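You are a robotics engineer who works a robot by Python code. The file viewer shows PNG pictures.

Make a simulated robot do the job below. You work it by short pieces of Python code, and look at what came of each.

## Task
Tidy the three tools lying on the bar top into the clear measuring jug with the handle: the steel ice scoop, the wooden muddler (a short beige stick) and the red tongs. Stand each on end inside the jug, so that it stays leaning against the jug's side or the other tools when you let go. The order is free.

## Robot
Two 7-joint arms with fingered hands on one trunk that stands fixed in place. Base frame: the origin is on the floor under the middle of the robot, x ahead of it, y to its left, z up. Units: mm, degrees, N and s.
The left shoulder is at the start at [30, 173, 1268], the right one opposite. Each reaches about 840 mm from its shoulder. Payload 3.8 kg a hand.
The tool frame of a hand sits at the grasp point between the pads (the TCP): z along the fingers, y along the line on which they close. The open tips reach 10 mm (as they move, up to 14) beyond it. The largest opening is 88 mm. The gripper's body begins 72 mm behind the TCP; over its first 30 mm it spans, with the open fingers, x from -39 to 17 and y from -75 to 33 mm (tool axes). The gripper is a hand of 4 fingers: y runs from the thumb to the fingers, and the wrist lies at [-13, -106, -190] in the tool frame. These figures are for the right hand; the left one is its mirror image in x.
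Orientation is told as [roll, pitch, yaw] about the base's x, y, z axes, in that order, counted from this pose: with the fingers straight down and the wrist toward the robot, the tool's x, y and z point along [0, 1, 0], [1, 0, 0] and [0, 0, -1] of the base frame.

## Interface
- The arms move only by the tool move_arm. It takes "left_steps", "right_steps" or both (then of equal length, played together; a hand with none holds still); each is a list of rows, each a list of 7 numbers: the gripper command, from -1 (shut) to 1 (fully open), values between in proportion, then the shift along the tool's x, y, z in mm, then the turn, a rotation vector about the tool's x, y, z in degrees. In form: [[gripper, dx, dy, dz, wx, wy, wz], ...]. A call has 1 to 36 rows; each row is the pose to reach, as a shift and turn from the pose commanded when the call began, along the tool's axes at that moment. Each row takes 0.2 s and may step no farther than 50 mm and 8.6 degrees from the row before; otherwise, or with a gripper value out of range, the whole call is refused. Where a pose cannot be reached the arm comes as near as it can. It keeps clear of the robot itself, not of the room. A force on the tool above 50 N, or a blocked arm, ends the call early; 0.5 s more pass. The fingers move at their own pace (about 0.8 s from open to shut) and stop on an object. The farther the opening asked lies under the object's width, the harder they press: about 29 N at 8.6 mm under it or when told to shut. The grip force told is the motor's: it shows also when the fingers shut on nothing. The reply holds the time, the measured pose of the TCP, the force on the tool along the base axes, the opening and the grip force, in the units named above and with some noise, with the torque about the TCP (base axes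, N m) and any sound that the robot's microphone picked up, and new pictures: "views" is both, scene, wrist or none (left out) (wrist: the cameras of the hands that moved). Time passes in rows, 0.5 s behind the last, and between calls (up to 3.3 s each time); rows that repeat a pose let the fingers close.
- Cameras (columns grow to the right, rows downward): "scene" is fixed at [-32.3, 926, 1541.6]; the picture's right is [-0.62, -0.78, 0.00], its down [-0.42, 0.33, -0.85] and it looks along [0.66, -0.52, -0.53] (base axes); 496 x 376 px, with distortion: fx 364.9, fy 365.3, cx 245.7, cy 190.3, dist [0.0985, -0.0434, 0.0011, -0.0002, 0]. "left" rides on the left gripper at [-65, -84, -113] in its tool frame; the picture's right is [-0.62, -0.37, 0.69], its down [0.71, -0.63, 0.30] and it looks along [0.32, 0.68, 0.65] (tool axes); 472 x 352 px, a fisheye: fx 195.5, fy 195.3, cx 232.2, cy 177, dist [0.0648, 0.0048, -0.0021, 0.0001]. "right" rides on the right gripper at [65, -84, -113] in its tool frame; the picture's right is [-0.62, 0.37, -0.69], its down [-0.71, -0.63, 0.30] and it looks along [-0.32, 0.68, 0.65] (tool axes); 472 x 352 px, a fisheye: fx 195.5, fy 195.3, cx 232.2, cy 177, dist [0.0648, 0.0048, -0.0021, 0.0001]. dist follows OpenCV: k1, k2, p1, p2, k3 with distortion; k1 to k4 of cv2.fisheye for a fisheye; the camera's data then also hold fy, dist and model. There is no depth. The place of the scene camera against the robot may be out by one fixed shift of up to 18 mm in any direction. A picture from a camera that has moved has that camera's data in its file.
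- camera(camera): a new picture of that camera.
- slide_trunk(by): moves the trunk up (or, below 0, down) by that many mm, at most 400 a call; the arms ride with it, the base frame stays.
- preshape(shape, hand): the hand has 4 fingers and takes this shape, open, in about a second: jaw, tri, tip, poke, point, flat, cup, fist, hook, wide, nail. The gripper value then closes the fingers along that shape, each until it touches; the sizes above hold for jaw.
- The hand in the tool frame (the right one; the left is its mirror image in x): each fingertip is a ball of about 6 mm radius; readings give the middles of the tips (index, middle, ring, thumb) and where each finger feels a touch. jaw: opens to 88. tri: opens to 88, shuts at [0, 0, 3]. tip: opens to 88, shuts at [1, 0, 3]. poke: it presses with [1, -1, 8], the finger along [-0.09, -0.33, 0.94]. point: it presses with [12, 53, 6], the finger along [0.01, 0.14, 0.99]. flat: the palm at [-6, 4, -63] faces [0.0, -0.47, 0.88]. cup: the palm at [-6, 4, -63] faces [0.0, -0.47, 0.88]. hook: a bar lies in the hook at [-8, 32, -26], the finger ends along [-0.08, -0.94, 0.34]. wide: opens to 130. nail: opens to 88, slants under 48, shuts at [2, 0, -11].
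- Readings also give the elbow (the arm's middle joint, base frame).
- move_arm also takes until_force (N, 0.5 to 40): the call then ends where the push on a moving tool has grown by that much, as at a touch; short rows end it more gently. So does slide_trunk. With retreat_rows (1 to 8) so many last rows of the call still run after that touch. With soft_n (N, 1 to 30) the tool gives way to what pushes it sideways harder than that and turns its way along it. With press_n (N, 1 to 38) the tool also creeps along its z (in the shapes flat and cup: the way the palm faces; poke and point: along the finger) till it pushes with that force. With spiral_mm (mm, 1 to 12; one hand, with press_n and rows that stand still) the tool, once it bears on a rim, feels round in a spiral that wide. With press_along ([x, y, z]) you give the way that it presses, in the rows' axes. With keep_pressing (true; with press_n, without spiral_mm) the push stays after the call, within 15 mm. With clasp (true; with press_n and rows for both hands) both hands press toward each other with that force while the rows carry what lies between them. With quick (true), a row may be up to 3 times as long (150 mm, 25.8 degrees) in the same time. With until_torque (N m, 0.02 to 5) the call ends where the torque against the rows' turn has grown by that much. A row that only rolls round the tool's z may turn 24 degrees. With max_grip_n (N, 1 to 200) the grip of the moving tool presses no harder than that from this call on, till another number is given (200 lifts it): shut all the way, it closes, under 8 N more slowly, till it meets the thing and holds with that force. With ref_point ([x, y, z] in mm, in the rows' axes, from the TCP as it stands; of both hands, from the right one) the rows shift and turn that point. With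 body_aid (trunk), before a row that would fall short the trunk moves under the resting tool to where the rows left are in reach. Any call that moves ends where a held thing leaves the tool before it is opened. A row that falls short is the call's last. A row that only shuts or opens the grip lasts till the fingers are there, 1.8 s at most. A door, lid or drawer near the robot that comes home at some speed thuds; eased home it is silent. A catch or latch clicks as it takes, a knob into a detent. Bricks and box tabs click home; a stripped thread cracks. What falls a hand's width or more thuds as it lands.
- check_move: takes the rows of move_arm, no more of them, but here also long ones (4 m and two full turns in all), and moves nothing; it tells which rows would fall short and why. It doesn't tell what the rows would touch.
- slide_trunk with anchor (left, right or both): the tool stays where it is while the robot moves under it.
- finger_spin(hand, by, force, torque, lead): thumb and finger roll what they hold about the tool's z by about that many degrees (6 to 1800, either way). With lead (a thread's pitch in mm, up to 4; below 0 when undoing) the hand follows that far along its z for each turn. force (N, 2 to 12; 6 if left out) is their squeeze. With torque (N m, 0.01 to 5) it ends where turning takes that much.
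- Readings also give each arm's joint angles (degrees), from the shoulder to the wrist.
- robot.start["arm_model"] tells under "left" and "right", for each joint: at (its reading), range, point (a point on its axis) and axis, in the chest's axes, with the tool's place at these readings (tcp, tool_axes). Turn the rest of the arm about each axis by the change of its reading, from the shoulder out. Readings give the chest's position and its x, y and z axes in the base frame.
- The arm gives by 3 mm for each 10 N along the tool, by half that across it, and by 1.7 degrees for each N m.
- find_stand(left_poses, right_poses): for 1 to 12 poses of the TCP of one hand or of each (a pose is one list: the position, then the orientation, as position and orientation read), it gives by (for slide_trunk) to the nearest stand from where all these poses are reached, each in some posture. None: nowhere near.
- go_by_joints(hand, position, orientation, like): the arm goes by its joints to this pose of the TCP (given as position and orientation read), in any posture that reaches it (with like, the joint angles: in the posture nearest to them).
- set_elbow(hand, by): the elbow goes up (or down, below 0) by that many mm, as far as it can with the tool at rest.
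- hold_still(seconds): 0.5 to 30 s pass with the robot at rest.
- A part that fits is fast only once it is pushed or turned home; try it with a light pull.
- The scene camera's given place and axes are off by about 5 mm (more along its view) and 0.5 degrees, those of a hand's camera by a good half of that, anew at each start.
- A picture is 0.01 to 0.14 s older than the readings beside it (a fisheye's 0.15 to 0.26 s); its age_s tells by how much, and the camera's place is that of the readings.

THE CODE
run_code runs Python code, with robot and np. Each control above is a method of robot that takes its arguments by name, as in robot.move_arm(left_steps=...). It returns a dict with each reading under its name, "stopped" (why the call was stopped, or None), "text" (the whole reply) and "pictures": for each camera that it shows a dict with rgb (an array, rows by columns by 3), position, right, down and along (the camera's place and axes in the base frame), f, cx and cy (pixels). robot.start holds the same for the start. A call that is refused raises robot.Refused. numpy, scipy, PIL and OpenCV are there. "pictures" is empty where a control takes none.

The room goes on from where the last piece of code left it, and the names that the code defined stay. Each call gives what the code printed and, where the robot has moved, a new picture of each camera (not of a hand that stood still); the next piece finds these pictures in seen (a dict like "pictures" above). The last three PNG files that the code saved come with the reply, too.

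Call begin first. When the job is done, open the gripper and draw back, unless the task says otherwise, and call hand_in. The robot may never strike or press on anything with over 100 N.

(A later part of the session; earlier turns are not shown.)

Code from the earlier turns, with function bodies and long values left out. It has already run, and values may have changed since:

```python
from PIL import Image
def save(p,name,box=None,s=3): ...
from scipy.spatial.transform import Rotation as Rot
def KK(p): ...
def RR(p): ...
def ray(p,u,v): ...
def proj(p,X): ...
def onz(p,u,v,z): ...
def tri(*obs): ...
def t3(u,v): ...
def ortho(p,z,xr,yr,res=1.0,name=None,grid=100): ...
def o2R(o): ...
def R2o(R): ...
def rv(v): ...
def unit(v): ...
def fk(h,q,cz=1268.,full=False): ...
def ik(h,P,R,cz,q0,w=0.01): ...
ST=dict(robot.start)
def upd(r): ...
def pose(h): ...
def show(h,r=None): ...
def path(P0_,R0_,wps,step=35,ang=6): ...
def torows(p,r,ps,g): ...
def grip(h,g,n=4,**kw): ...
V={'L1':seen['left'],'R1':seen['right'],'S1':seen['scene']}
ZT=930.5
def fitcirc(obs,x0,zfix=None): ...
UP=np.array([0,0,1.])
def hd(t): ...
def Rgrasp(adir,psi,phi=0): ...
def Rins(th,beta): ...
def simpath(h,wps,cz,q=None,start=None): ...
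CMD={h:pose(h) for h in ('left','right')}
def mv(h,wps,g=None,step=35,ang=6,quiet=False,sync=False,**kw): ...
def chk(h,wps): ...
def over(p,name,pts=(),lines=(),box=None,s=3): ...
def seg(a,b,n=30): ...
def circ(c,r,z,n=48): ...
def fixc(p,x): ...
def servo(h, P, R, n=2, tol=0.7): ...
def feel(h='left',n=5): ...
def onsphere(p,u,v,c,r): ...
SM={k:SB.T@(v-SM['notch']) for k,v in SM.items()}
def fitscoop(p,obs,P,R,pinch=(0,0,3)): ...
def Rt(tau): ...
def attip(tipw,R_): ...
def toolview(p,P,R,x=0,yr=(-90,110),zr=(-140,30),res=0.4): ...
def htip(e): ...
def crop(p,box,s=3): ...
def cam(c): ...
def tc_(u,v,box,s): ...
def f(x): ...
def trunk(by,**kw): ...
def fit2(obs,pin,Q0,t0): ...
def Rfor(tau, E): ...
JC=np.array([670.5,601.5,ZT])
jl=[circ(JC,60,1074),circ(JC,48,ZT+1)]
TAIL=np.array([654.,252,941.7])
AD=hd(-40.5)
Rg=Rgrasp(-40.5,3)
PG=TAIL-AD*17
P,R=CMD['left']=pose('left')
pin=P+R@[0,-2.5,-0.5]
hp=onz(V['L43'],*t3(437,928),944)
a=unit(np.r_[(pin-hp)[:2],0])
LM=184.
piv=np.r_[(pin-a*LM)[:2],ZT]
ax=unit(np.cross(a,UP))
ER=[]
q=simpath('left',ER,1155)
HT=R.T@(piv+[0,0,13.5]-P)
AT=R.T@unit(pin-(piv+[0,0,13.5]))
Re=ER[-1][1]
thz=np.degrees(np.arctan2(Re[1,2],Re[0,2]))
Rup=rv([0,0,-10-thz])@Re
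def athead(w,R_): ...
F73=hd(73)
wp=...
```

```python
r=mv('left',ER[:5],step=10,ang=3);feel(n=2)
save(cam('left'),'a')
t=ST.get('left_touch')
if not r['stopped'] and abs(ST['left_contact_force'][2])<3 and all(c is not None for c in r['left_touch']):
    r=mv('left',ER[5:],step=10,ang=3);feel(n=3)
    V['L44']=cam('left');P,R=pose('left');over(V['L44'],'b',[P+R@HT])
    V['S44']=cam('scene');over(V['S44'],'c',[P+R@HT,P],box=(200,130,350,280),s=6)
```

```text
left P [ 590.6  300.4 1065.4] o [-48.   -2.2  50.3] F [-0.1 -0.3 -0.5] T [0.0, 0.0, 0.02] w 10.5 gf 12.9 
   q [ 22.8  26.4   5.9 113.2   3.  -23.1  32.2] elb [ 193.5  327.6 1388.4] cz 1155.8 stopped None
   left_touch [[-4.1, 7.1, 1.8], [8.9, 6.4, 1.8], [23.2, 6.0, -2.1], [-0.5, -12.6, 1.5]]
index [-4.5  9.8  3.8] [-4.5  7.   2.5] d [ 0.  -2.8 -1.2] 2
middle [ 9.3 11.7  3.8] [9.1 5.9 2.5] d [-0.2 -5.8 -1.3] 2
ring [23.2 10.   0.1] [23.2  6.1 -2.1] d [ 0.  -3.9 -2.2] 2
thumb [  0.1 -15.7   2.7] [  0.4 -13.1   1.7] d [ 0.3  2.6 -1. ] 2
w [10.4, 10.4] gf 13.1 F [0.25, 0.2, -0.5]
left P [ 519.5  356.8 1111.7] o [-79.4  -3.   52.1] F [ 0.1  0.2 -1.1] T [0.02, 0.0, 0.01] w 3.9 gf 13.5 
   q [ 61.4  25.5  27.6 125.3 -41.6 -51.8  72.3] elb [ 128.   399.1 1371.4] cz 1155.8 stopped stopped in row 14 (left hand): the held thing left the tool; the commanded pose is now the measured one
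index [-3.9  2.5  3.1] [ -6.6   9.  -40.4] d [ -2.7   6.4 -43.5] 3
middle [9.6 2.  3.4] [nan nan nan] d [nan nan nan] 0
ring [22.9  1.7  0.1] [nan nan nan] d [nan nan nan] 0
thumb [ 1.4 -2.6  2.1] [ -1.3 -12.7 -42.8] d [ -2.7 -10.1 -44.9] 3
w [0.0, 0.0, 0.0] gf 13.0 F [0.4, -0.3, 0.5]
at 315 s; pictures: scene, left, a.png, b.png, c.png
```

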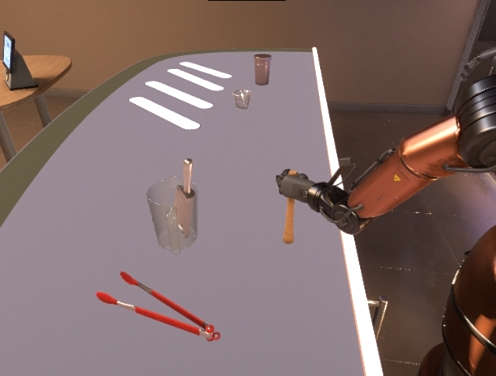

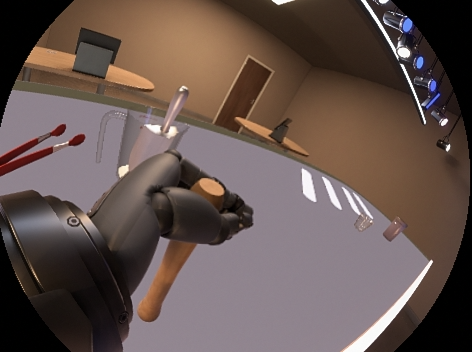

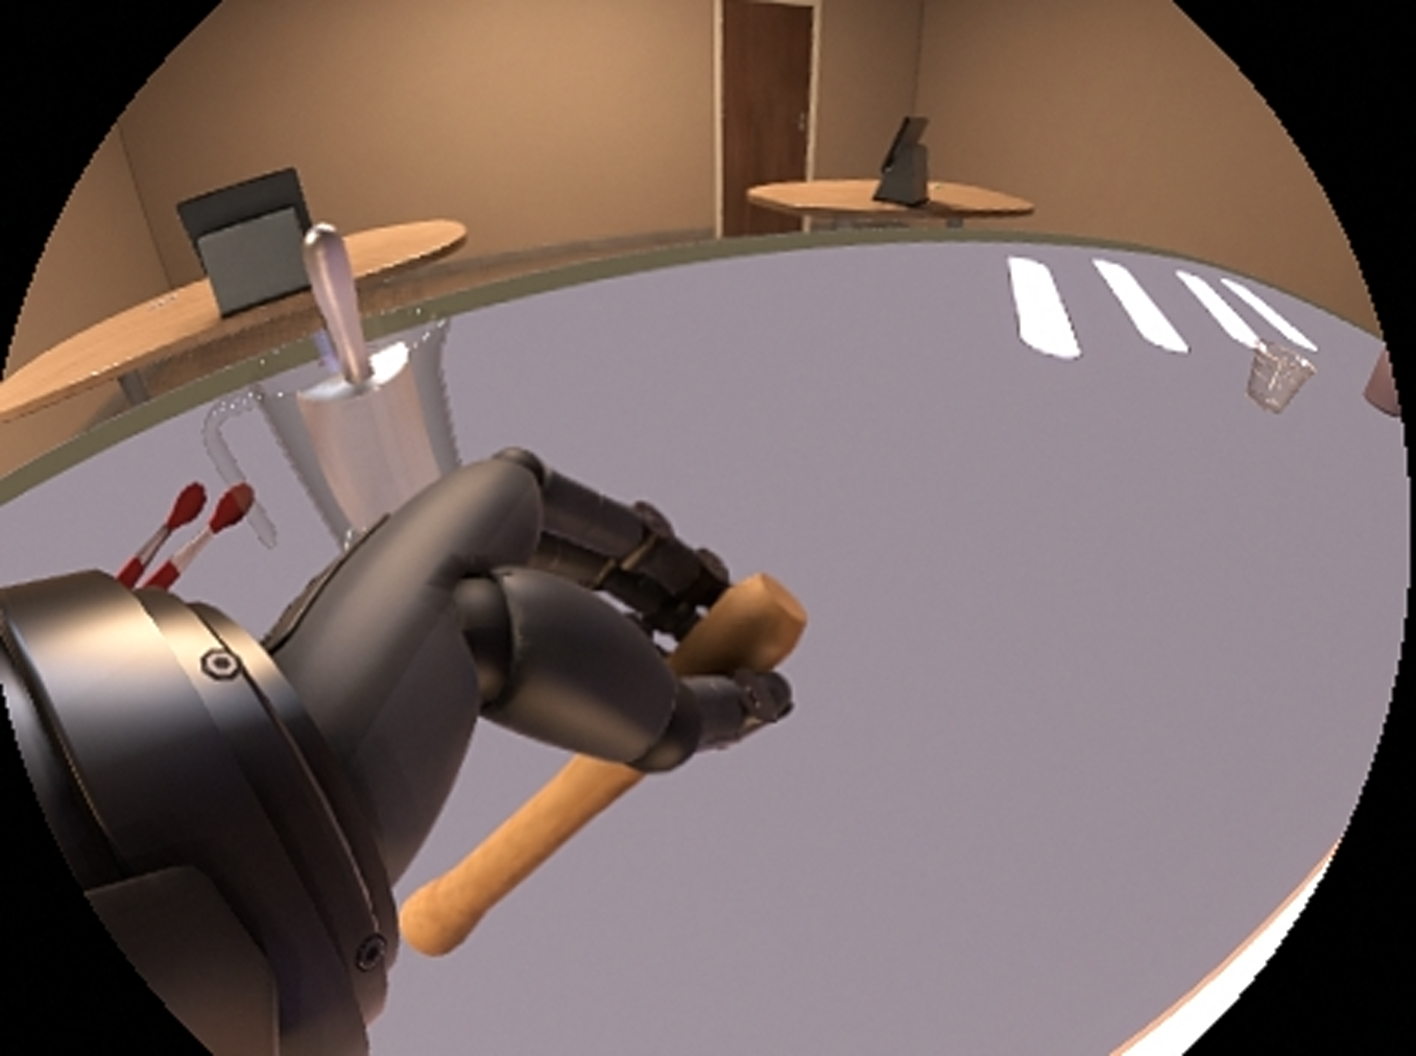

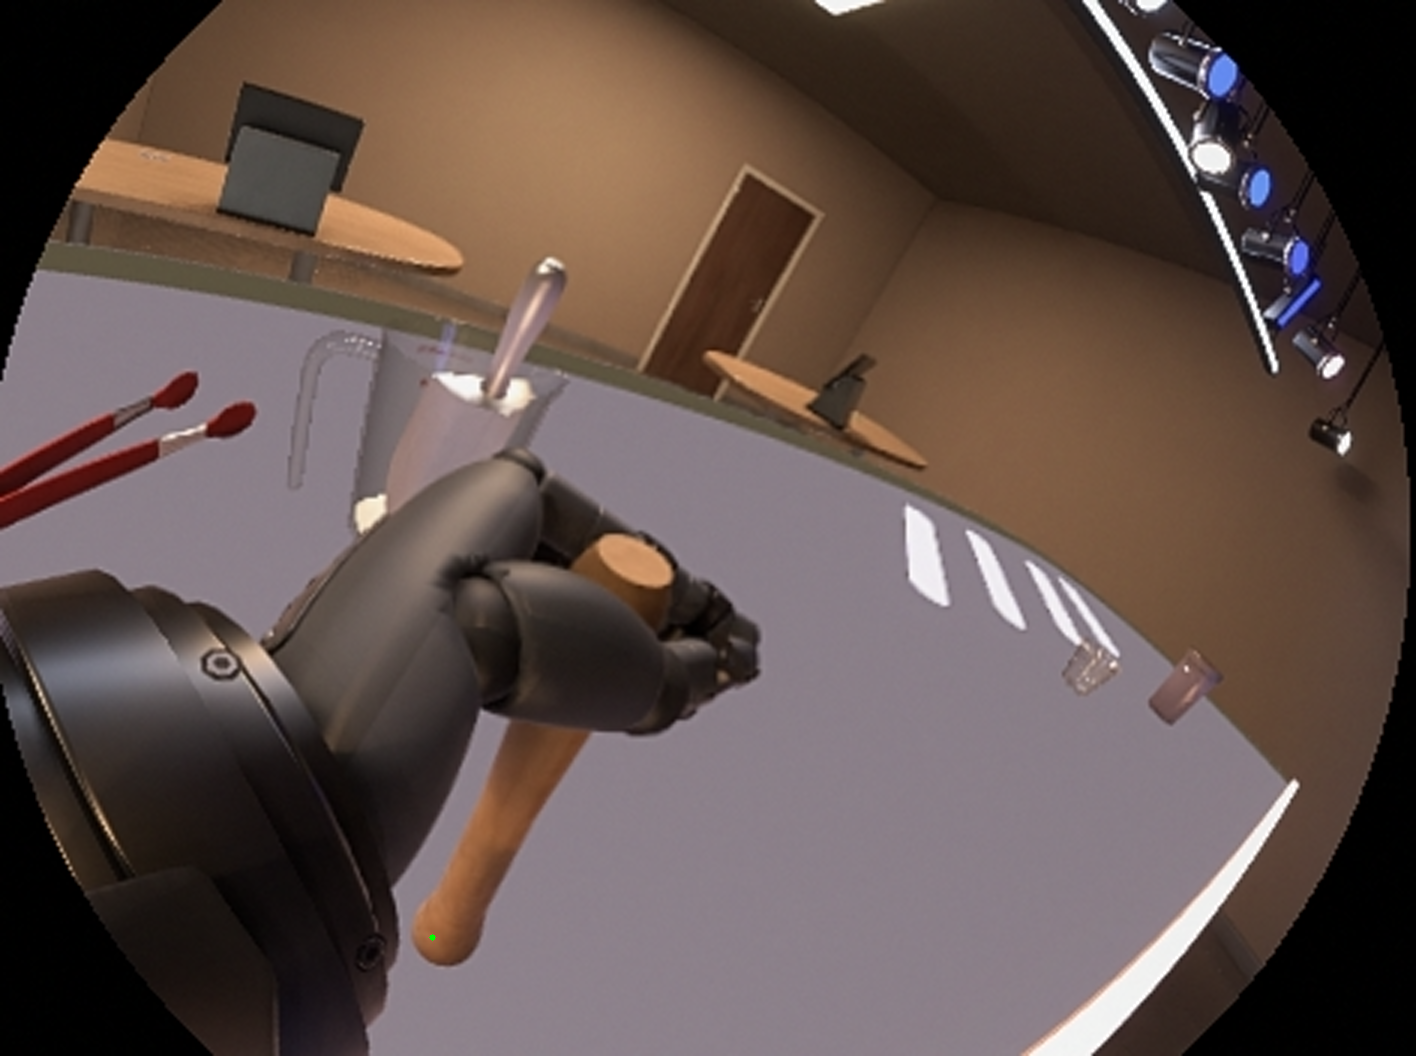

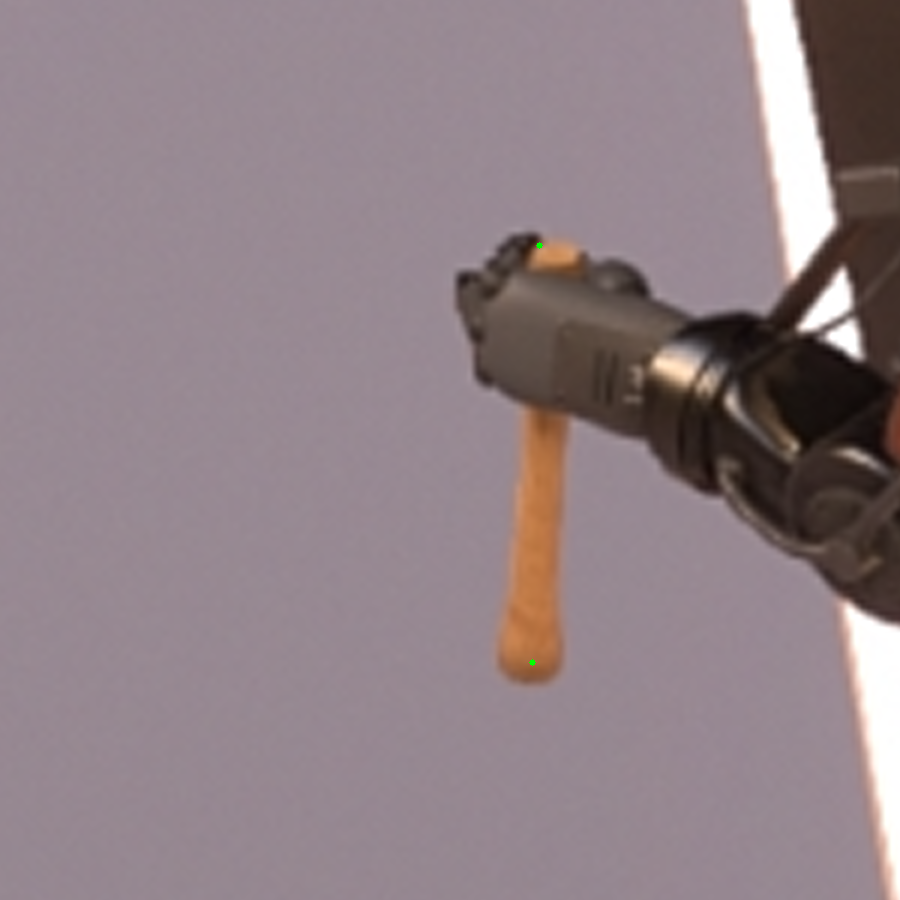

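```python
grip('left',-1,5,max_grip_n=200);feel(n=3)
box=(110,150,270,340);ims=[crop(cam('left'),box,3)]
P,R=CMD['left']=pose('left')
r=mv('left',[(P+[0,0,8],R)],step=2);feel(n=2);ims.append(crop(cam('left'),box,3))
P,R=CMD['left']
r=mv('left',[(P+[0,0,6],R),(P,R),(P+[0,0,6],R),(P,R),(P+[10,20,0],R),(P,R)],step=7,quiet=True);robot.hold_still(seconds=4);feel(n=2)
V['L45']=cam('left');ims.append(crop(V['L45'],box,3));Image.fromarray(np.hstack(ims)).save('a.png')
V['S45']=cam('scene');save(V['S45'],'c',(200,130,350,280),6)
```

```text
left P [ 519.3  357.2 1111.8] o [-79.4  -3.   52.1] F [ 0.  -0.1  0.6] T [-0.03, 0.02, -0.02] w 0.0 gf 28.9 
   q [ 61.4  25.5  27.6 125.3 -41.6 -51.7  72.3] elb [ 128.   399.1 1371.4] cz 1155.8 stopped None
   left_touch [[-6.8, 8.7, -40.8], None, None, [-0.8, -12.4, -43.0]]
index [-4.9 -4.9  1. ] [ -6.8   8.8 -40.7] d [ -1.8  13.7 -41.7] 3
middle [11.1  0.5  2.4] [nan nan nan] d [nan nan nan] 0
ring [22.6 -1.6  0. ] [nan nan nan] d [nan nan nan] 0
thumb [ 2.   6.5 -2. ] [ -1.1 -12.2 -43. ] d [ -3.1 -18.7 -41. ] 3
w [0.0, 0.0, 0.0] gf 29.4 F [-0.93, 0.17, -0.37]
left P [ 518.   357.7 1119.4] o [-79.4  -3.   52.1] F [ 0.3 -0.7 -1. ] T [-0.01, 0.01, -0.02] w 0.0 gf 29.0 
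   q [ 61.4  24.1  28.  125.4 -41.6 -51.   73.3] elb [ 123.2  395.  1378.7] cz 1155.8 stopped None
   left_touch [[-6.9, 10.1, -41.4], None, None, [-2.1, -12.4, -43.6]]
index [-4.8 -4.5  0.8] [ -7.2   9.9 -42.1] d [ -2.5  14.4 -42.9] 2
middle [11.  -0.3  2.1] [nan nan nan] d [nan nan nan] 0
ring [22.6 -1.6  0. ] [nan nan nan] d [nan nan nan] 0
thumb [ 1.5  6.7 -2.4] [ -1.9 -11.9 -44.1] d [ -3.4 -18.6 -41.7] 2
w [0.0, 0.0] gf 29.1 F [0.4, -0.75, -0.4]
index [-5.2 -4.9 -0.6] [ -7.   10.1 -41.5] d [ -1.8  15.  -40.9] 2
middle [10.2 -2.5  0.7] [nan nan nan] d [nan nan nan] 0
ring [22.6 -1.6  0. ] [nan nan nan] d [nan nan nan] 0
thumb [ 1.3  6.7 -2.8] [ -1.9 -12.1 -44. ] d [ -3.2 -18.8 -41.2] 2
w [0.0, 0.0] gf 28.8 F [0.0, 0.1, -1.25]
at 327 s; pictures: scene, left, a.png, c.png
```

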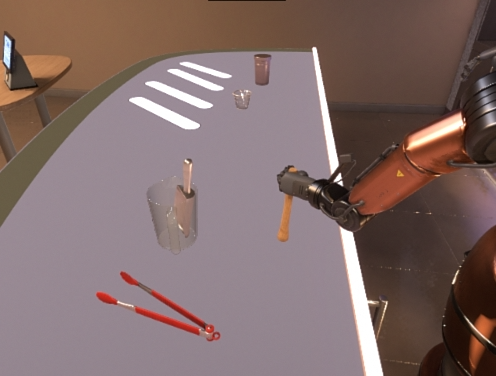

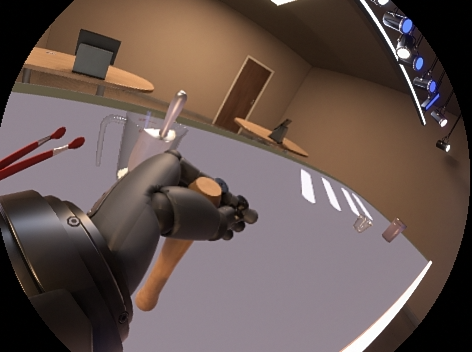

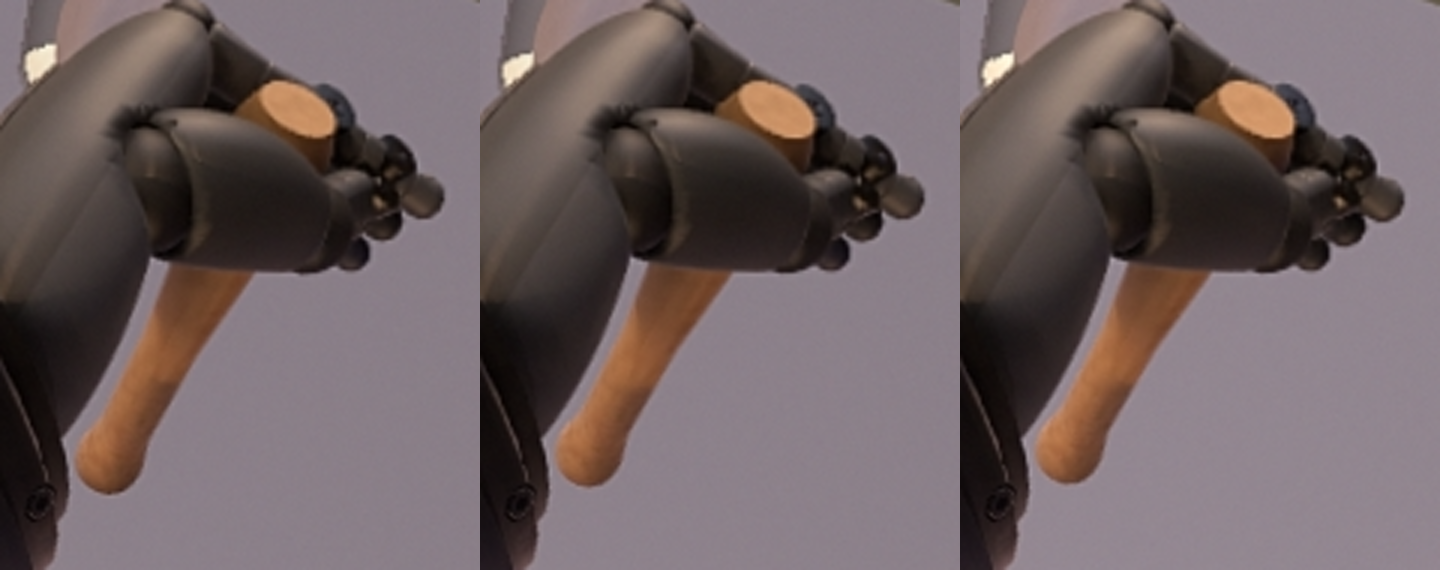

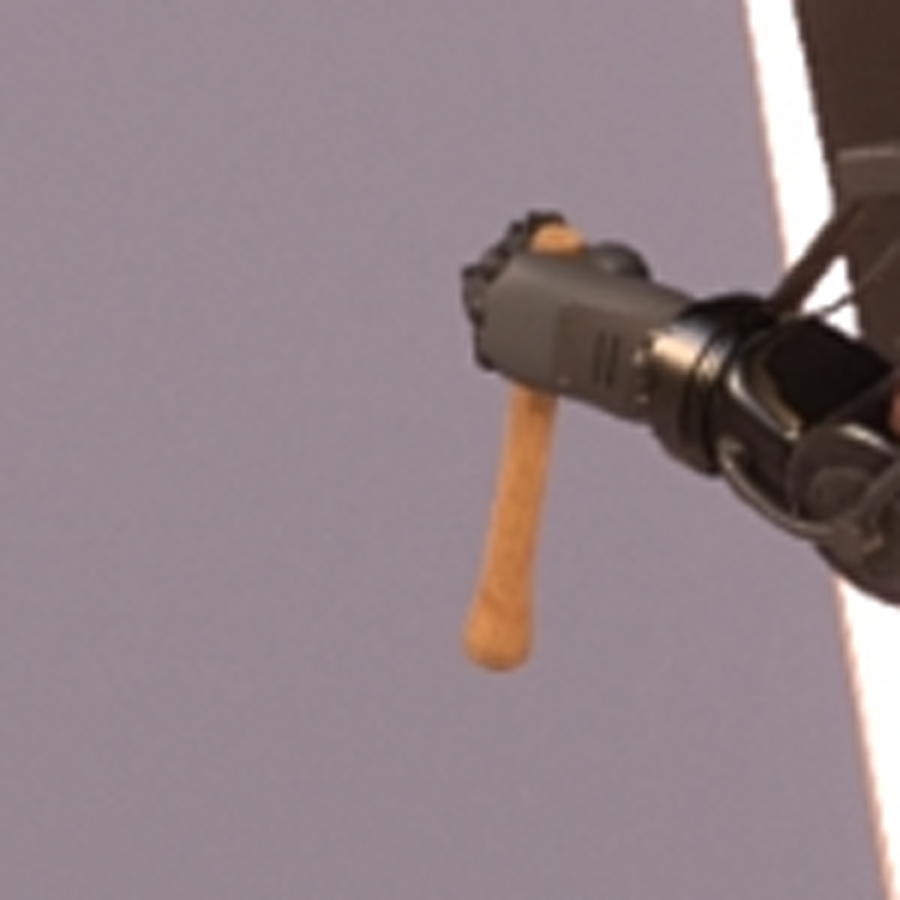

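```python
P,R=pose('left')
hw,e1=tri((V['L45'],*tc_(111,452,(110,150),3)),(V['S45'],*tc_(498,647,(200,130),6)));tw,e2=tri((V['L45'],*tc_(295,110,(110,150),3)),(V['S45'],*tc_(558,237,(200,130),6)))
pin=P+R@[-4.4,-1,-42.8];print(hw,e1,tw,e2,pin,np.linalg.norm(tw-hw))
print('sphere',onsphere(V['L45'],*tc_(111,452,(110,150),3),tw,200))
E=hd(253);b=(120,110);S_=V['S45']
QS0=np.array([[0,0,-1.],np.cross(hd(73),[0,0,-1.]),hd(73)]).T
stp,SQ=fit2([(S_,'notch',tc_(398,768,b,6)),(S_,'fc',tc_(402,532,b,6)),(S_,'nc',tc_(345,451,b,6)),(S_,'ball',tc_(408,315,b,6)),(V['L37'],'fc',tc_(632,838,(250,0),6)),(V['L37'],'notch',tc_(735,1037,(250,0),6)),(V['L37'],'ball',tc_(602,478,(250,0),6)),(V['L44'],'ball',t3(549,275)),(V['L40'],'ball',t3(177,213))],None,QS0,JC+E*20)
for k,v in SM.items():
    w=stp+SQ@v;print(k,w,'r73',round((w-JC)@hd(73),1),'lat163',round((w-JC)@hd(163),1))
```

```text
[495.7 390.5 937.3] [1.1 1.1] [ 484.3  384.5 1140.7] [0.7 0.7] [ 484.5  382.2 1131.2] 203.74460400174272
sphere [495.3 390.4 941.1]
res [-2.1  2.3 -0.1 -0.7 -2.6  0.8  0.4 -1.1 -2.4  2.8  3.7 -0.9  1.6  0.4  0.5 -0.4 -0.9 -2.3] 
tip [647.9 593.3 932.9] rel e/lat 14.4683486935323 -19.259879253169355 tilt e/lat 8.5919449757877 4.990673567904888 open dir 83.74051587811861
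fc [ 621.3  588.3 1074. ] r73 -27.0 lat163 43.2
nc [ 691.5  581.1 1070.6] r73 -13.3 lat163 -26.1
notch [647.9 593.3 932.9] r73 -14.5 lat163 19.3
ball [ 656.4  556.9 1145.3] r73 -46.8 lat163 0.5
neck [ 656.4  573.1 1071.4] r73 -31.3 lat163 5.2
at 327 s; pictures: none, as the robot has not moved
```

```python
P,R=pose('left');HT=R.T@(hw-P);AT=R.T@unit(tw-hw)
def Rmud(thz,tau=0,F=hd(85)):
    Rc=CMD['left'][1];a=UP*np.cos(np.radians(tau))+F*np.sin(np.radians(tau))
    v=np.cross(Rc@AT,UP);R1=Rot.from_rotvec(unit(v)*np.arcsin(np.linalg.norm(v))).as_matrix()@Rc
    R1=rv([0,0,thz-np.degrees(np.arctan2(R1[1,2],R1[0,2]))])@R1
    return rv(np.cross(UP,F)*tau)@R1
Rup=Rmud(-3);print(R2o(Rup));F=hd(84)
wp=[athead([550,585,945],Rup)]
wp2=[athead(JC+F*16+[0,0,170],Rup)]
q=simpath('left',wp,1156);simpath('left',wp2+[(athead(JC+F*2+[0,0,3],Rmud(-3,10))[0]+[0,0,155],Rmud(-3,10))],1311,q,(wp[0][0]+[0,0,155],Rup))
r=mv('left',wp,step=8,ang=2);feel(n=1)
ims=[crop(cam('left'),box,3)]
if not r['stopped']:
    r=trunk(155,until_force=15)
    if not r['stopped']:
        r=mv('left',wp2,step=6,ang=2)
        V['L46']=cam('left');P,R=pose('left');pts=[P+R@HT,P+R@(HT+AT*204)];print(pts)
        over(V['L46'],'a',pts,jl);V['S46']=cam('scene');over(V['S46'],'b',pts,jl,box=(110,70,290,270),s=5)
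```

```text
[-77.9   0.3  87.1]
[ 592.2  581.5 1126.1] [-77.9   0.3  87.1] q [ 50.3  34.7  16.7  91.6  -1.5 -36.9  58.3] err 0.0 elb [ 172.8  404.3 1333.4] wr [ 398.8  485.6 1154.1] 483
[ 714.4  614.  1281.6] [-77.9   0.3  87.1] q [ 36.   57.3   6.8  45.   13.2 -14.7  47.9] err 0.0 elb [ 267.3  379.9 1389.6] wr [ 520.9  518.  1309.6] 600
[ 715.7  631.4 1266.8] [-77.5  10.3  87.1] q [34.  62.6 -3.7 32.  21.2  0.2 56.2] err 0.0 elb [ 279.3  374.1 1362.5] wr [ 522.8  541.9 1313.9] 616
left P [ 592.   581.8 1125.1] o [-77.9   0.3  87.1] F [-0.3 -0.4 -0.7] T [-0.03, -0.01, -0.01] w 0.0 gf 28.5 
   q [ 50.3  34.7  16.7  91.8  -1.6 -37.   58.5] elb [ 176.5  403.1 1332.1] cz 1155.8 stopped None
   left_touch [[-6.4, 10.0, -43.5], None, None, [-1.7, -12.3, -44.1]]
index [-3.4 -5.9 -0.2] [ -7.4  10.  -43.2] d [ -4.   15.9 -43. ] 1
middle [ 8.7 -4.5  0.9] [nan nan nan] d [nan nan nan] 0
ring [22.6 -1.6  0. ] [nan nan nan] d [nan nan nan] 0
thumb [ 1.3  6.7 -2.8] [ -2.3 -12.1 -44.1] d [ -3.6 -18.8 -41.3] 1
w [0.0] gf 29.4 F [0.5, -0.8, -0.6]
left P [ 591.4  582.  1278.8] o [-77.9   0.3  87.1] F [-0.2  0.  -0.7] T [-0.03, -0.01, -0.02] w 0.0 gf 29.2 
   q [ 50.7  34.8  17.3  91.8  -1.5 -37.2  58. ] elb [ 171.   402.9 1488.2] cz 1311.1 stopped None
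   left_touch [[-6.8, 9.8, -43.1], None, None, [-2.0, -12.0, -43.8]]
left P [ 712.7  612.9 1279.2] o [-77.9   0.3  87.1] F [-1.2 -0.3 -0.5] T [-0.04, 0.01, -0.02] w 0.0 gf 28.7 
   q [ 36.7  56.8   8.6  46.4  13.3 -15.7  46.4] elb [ 265.   383.6 1389.7] cz 1311.0 stopped None
   left_touch [[-7.3, 9.4, -41.9], None, None, [-2.3, -12.5, -45.1]]
[array([ 670.5,  616.3, 1098.1]), array([ 670.5,  616.3, 1302.1])]
at 349 s; pictures: scene, right, left, a.png, b.png
```

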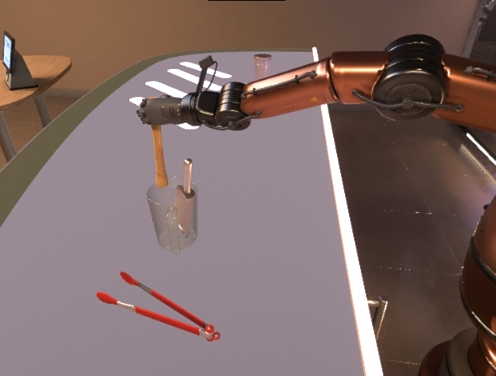

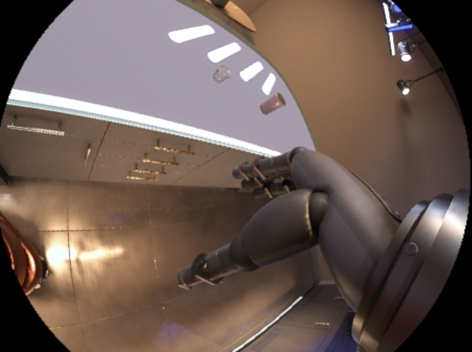

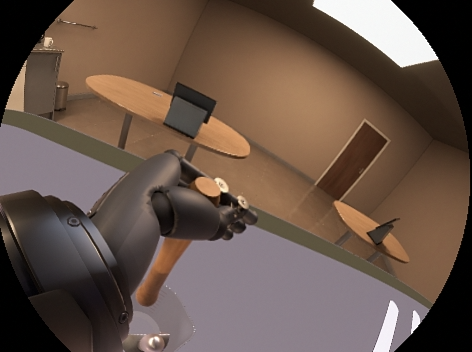

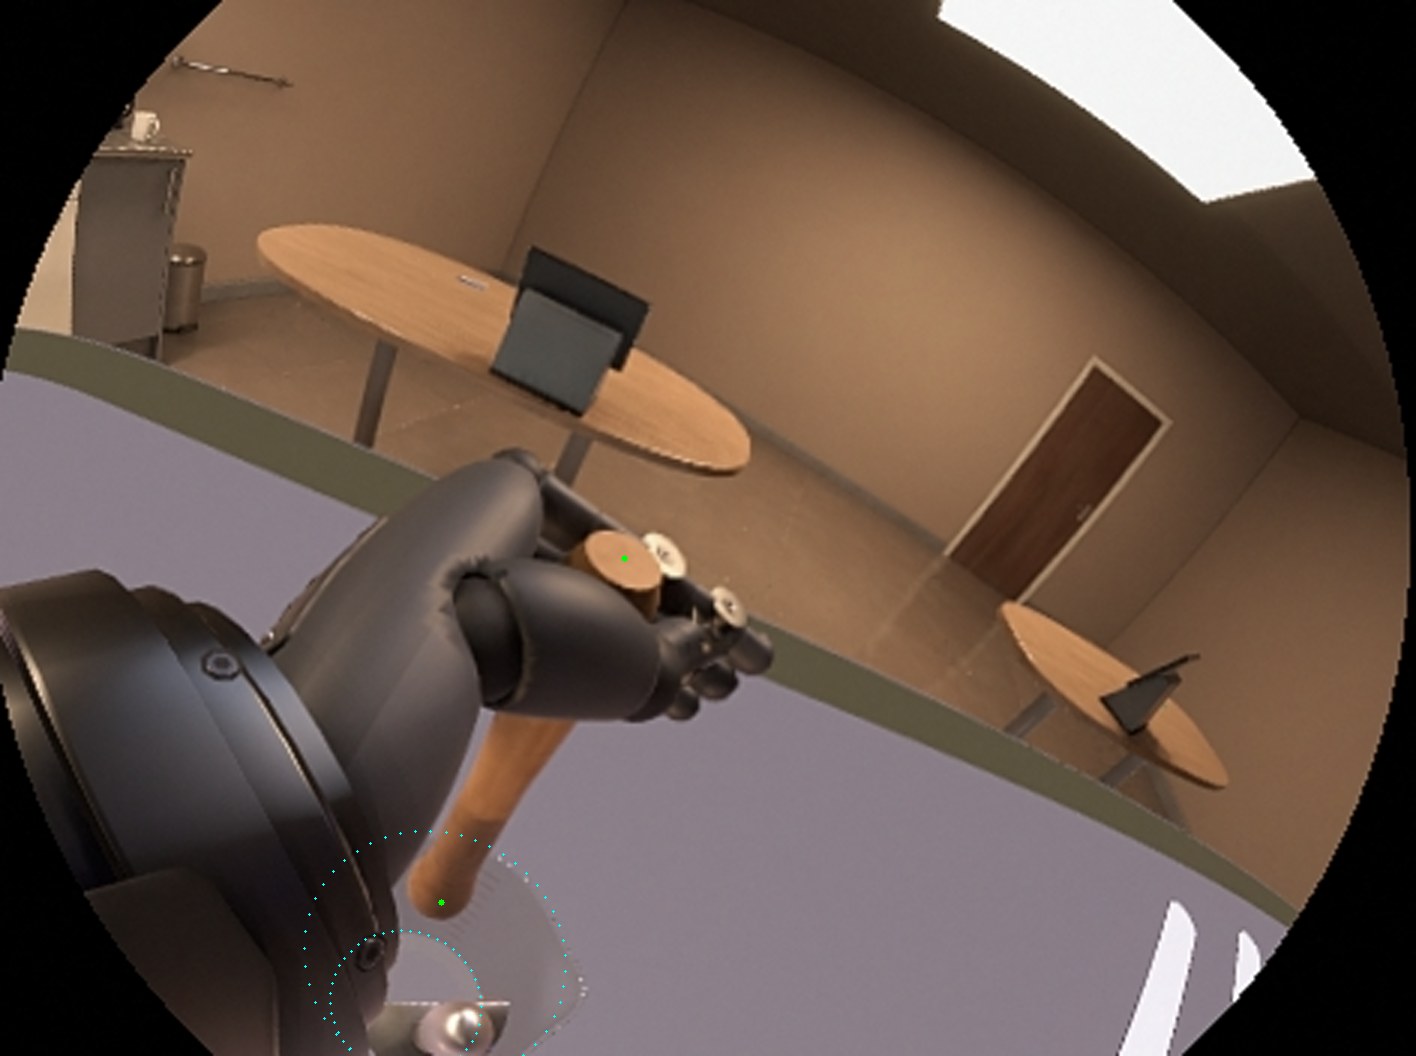

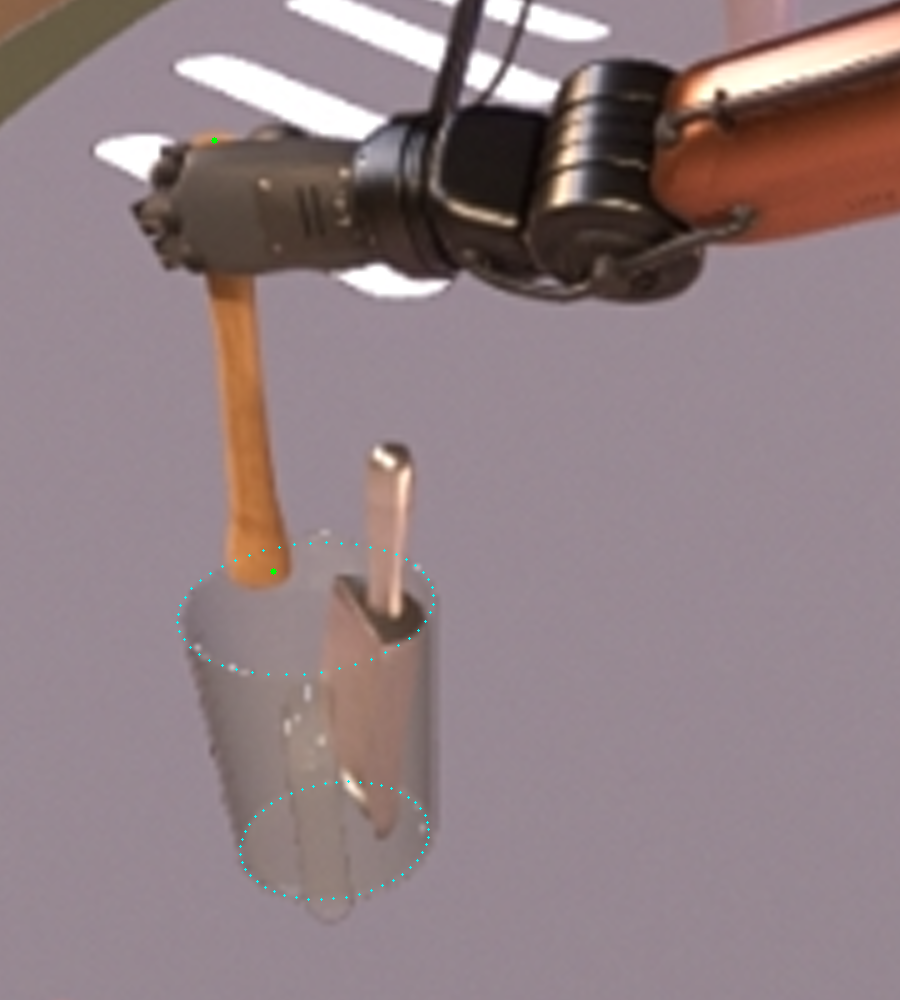

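```python
JC=np.array([669.5,600.5,ZT]);jl=[circ(JC,60,1074),circ(JC,48,ZT+1)]
P,R=pose('left');hw,e=tri((V['L46'],*t3(440,888)),(V['S46'],*tc_(260,570,(110,70),5)));print(hw,e)
tw=P+R@(HT+AT*204);hw=tw+unit(hw-tw)*204;print(hw);HT=R.T@(hw-P);AT=R.T@unit(tw-hw)
R3=Rmud(-3,2)
r=mv('left',[athead(np.r_[(JC+F*14)[:2],hw[2]],R3)],step=4,ang=1.5)
r=trunk(-120,until_force=2.5)
V['L47']=cam('left');P,R=pose('left');pts=[P+R@HT,P+R@(HT+AT*204)];print(pts)
over(V['L47'],'a',pts,jl);V['S47']=cam('scene');over(V['S47'],'b',pts,jl,box=(120,110,270,270),s=6)
```

```text
[ 671.   622.5 1100.8] [0.3 0.3]
[ 671.   622.6 1098.2]
left P [ 713.8  616.6 1277.7] o [-77.7   3.9  87. ] F [-0.3  0.1 -0.5] T [-0.01, -0.02, -0.02] w 0.0 gf 28.9 
   q [ 36.   57.3   6.3  44.   18.  -11.4  46.2] elb [ 267.8  379.6 1389.8] cz 1311.0 stopped None
   left_touch [[-6.5, 9.1, -43.3], None, None, [-1.8, -11.9, -44.4]]
left P [ 714.   616.5 1157. ] o [-77.7   4.   87.1] F [ 0.7  0.7 -0.7] T [-0.01, -0.03, 0.0] w 0.0 gf 28.8 
   q [ 35.6  57.4   5.4  43.7  17.6 -11.1  47.5] elb [ 268.7  378.1 1270.7] cz 1190.5 stopped None
   left_touch [[-6.9, 10.1, -42.8], None, None, [-1.8, -12.0, -45.0]]
[array([671.1, 614.5, 976. ]), array([ 671.9,  621.4, 1179.9])]
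at 358 s; pictures: scene, right, left, a.png, b.png
```

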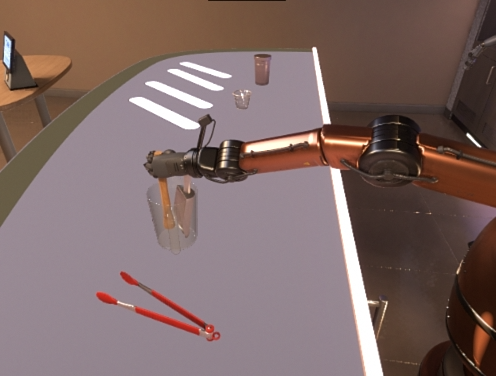

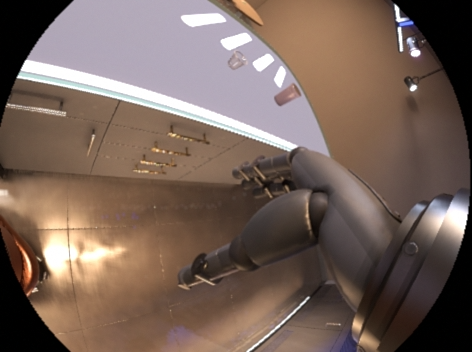

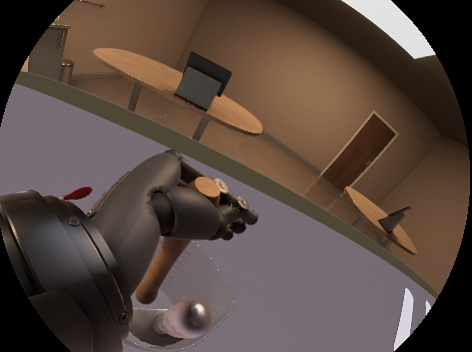

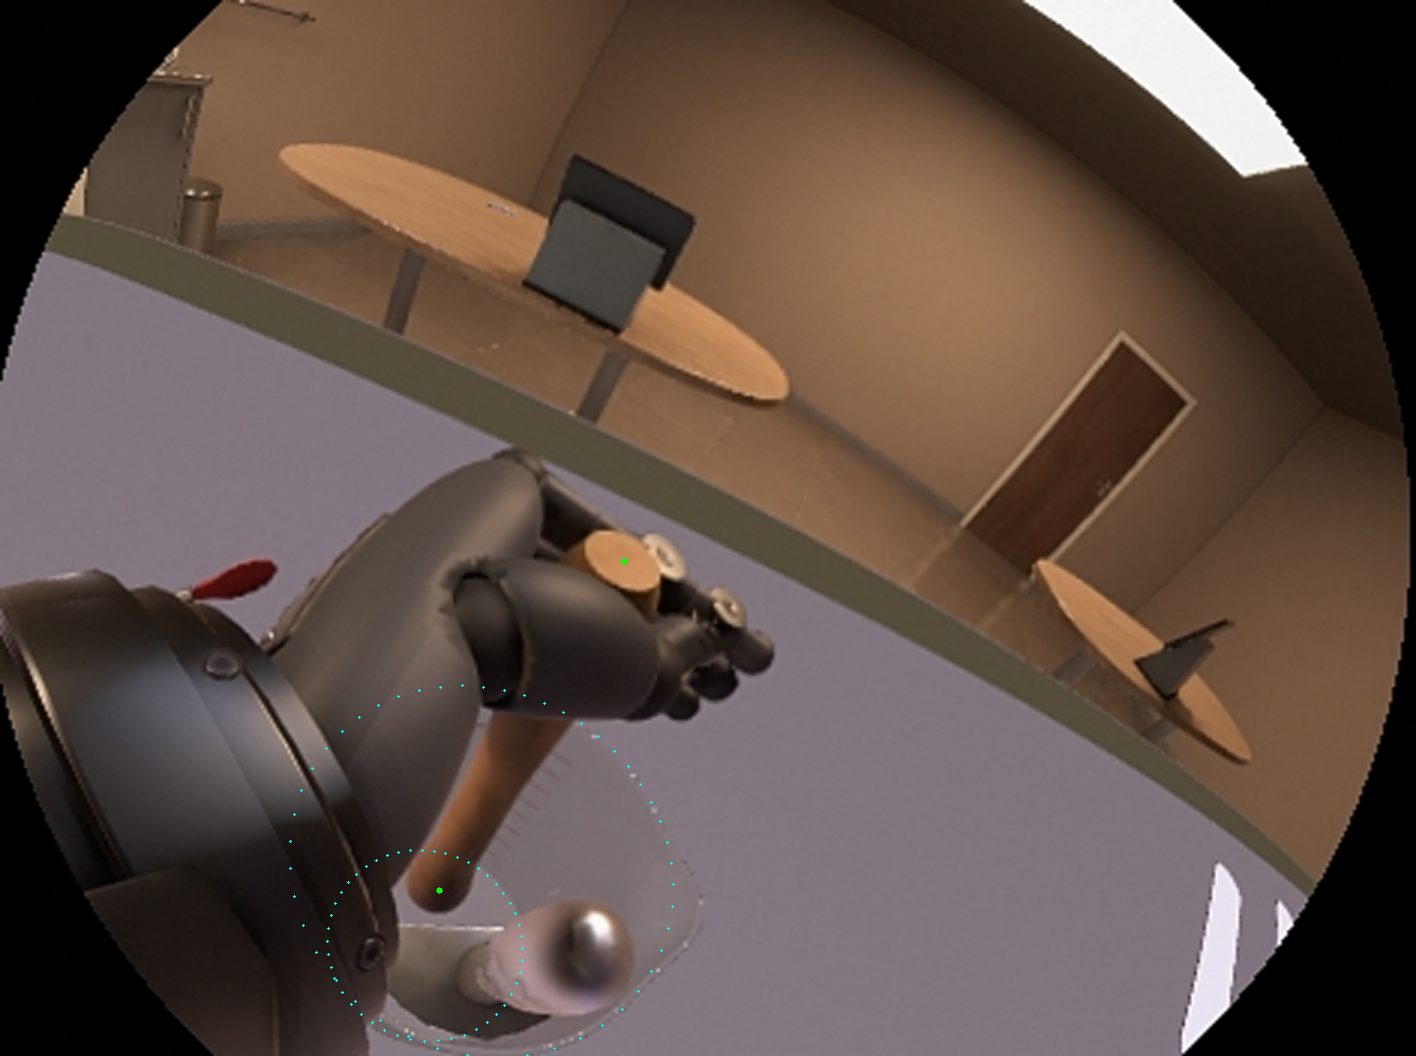

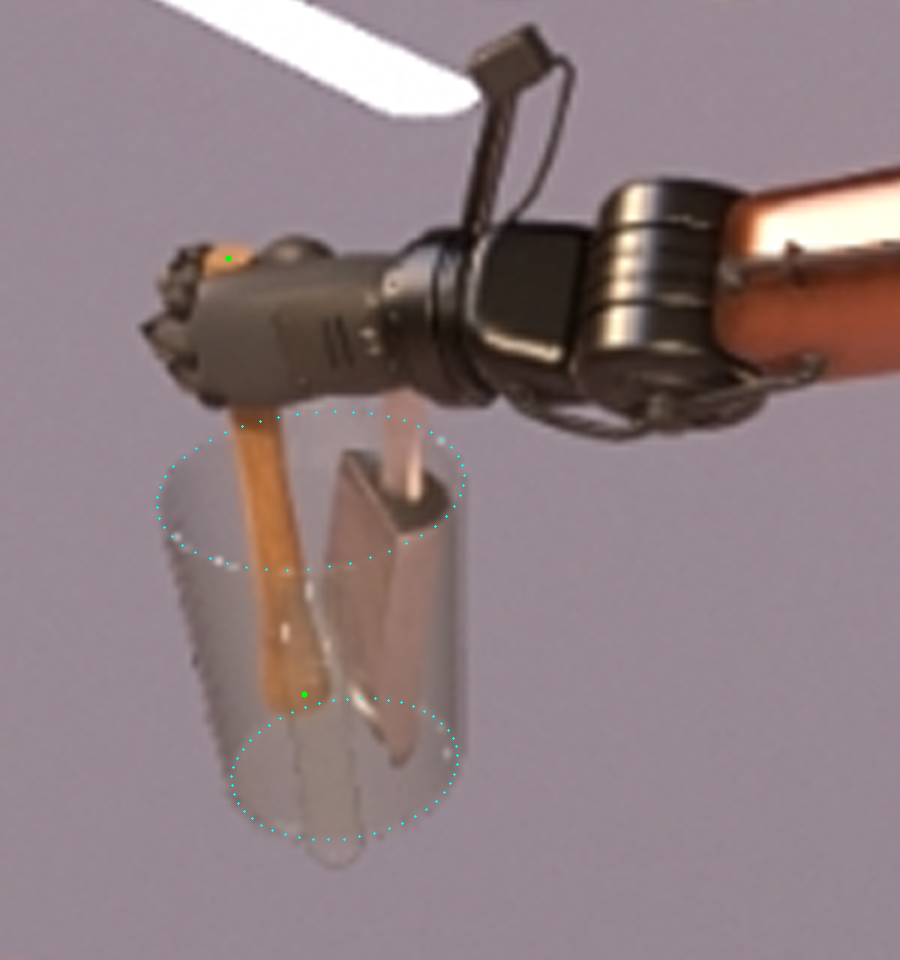

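```python
R4=Rmud(-1,10.5,hd(86));w4=athead(np.r_[(JC-F*3)[:2],935],R4)
HP=np.array([[30,-2,0],[33,12,-18],[36,20,-36],[39,22,-70],[39,-20,-95],[45,-55,-122],[50,-90,-170]])
for p in HP:
    w=w4[0]+R4@p;print(p,w,round(np.linalg.norm((w-JC)[:2])))
w3=athead(np.r_[(JC-F*1)[:2],955],R4)
print(chk('left',[w3,w4]))
r=mv('left',[w3],step=3,ang=1,until_force=2.5)
V['L48']=cam('left');P,R=pose('left');pts=[P+R@HT,P+R@(HT+AT*204)];print(pts)
over(V['L48'],'a',pts,jl);V['S48']=cam('scene');over(V['S48'],'b',pts,jl,box=(120,110,270,270),s=6)
```

```text
[30 -2  0] [ 707.1  619.8 1084.9] 42
[ 33  12 -18] [ 689.   633.8 1082.9] 39
[ 36  20 -36] [ 670.8  642.  1082.2] 42
[ 39  22 -70] [ 637.   645.3 1086.2] 55
[ 39 -20 -95] [ 612.3  605.7 1100.7] 57
[  45  -55 -122] [ 584.4  571.8 1108.5] 90
[  50  -90 -170] [ 536.2  539.2 1121.7] 147
every row is in reach
left fingertips at the last pose, as now bent (base frame): [[714.0, 622.0, 1117.0], [710.0, 621.0, 1105.0], [708.0, 622.0, 1090.0], [710.0, 635.0, 1110.0]]
left P [ 713.1  630.5 1132.9] o [-77.1  12.6  89.3] F [-0.4  0.5 -0.3] T [-0.01, -0.05, 0.0] w 0.0 gf 28.9 
   q [ 31.5  62.4 -10.6  34.8  34.4  -0.9  51.1] elb [ 284.1  368.7 1244.5] cz 1190.5 stopped None
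   left_touch [[-7.0, 10.2, -43.1], None, None, [-2.2, -10.9, -45.8]]
[array([668., 600., 955.]), array([ 671.2,  637.3, 1155.6])]
at 361 s; pictures: scene, left, a.png, b.png
```

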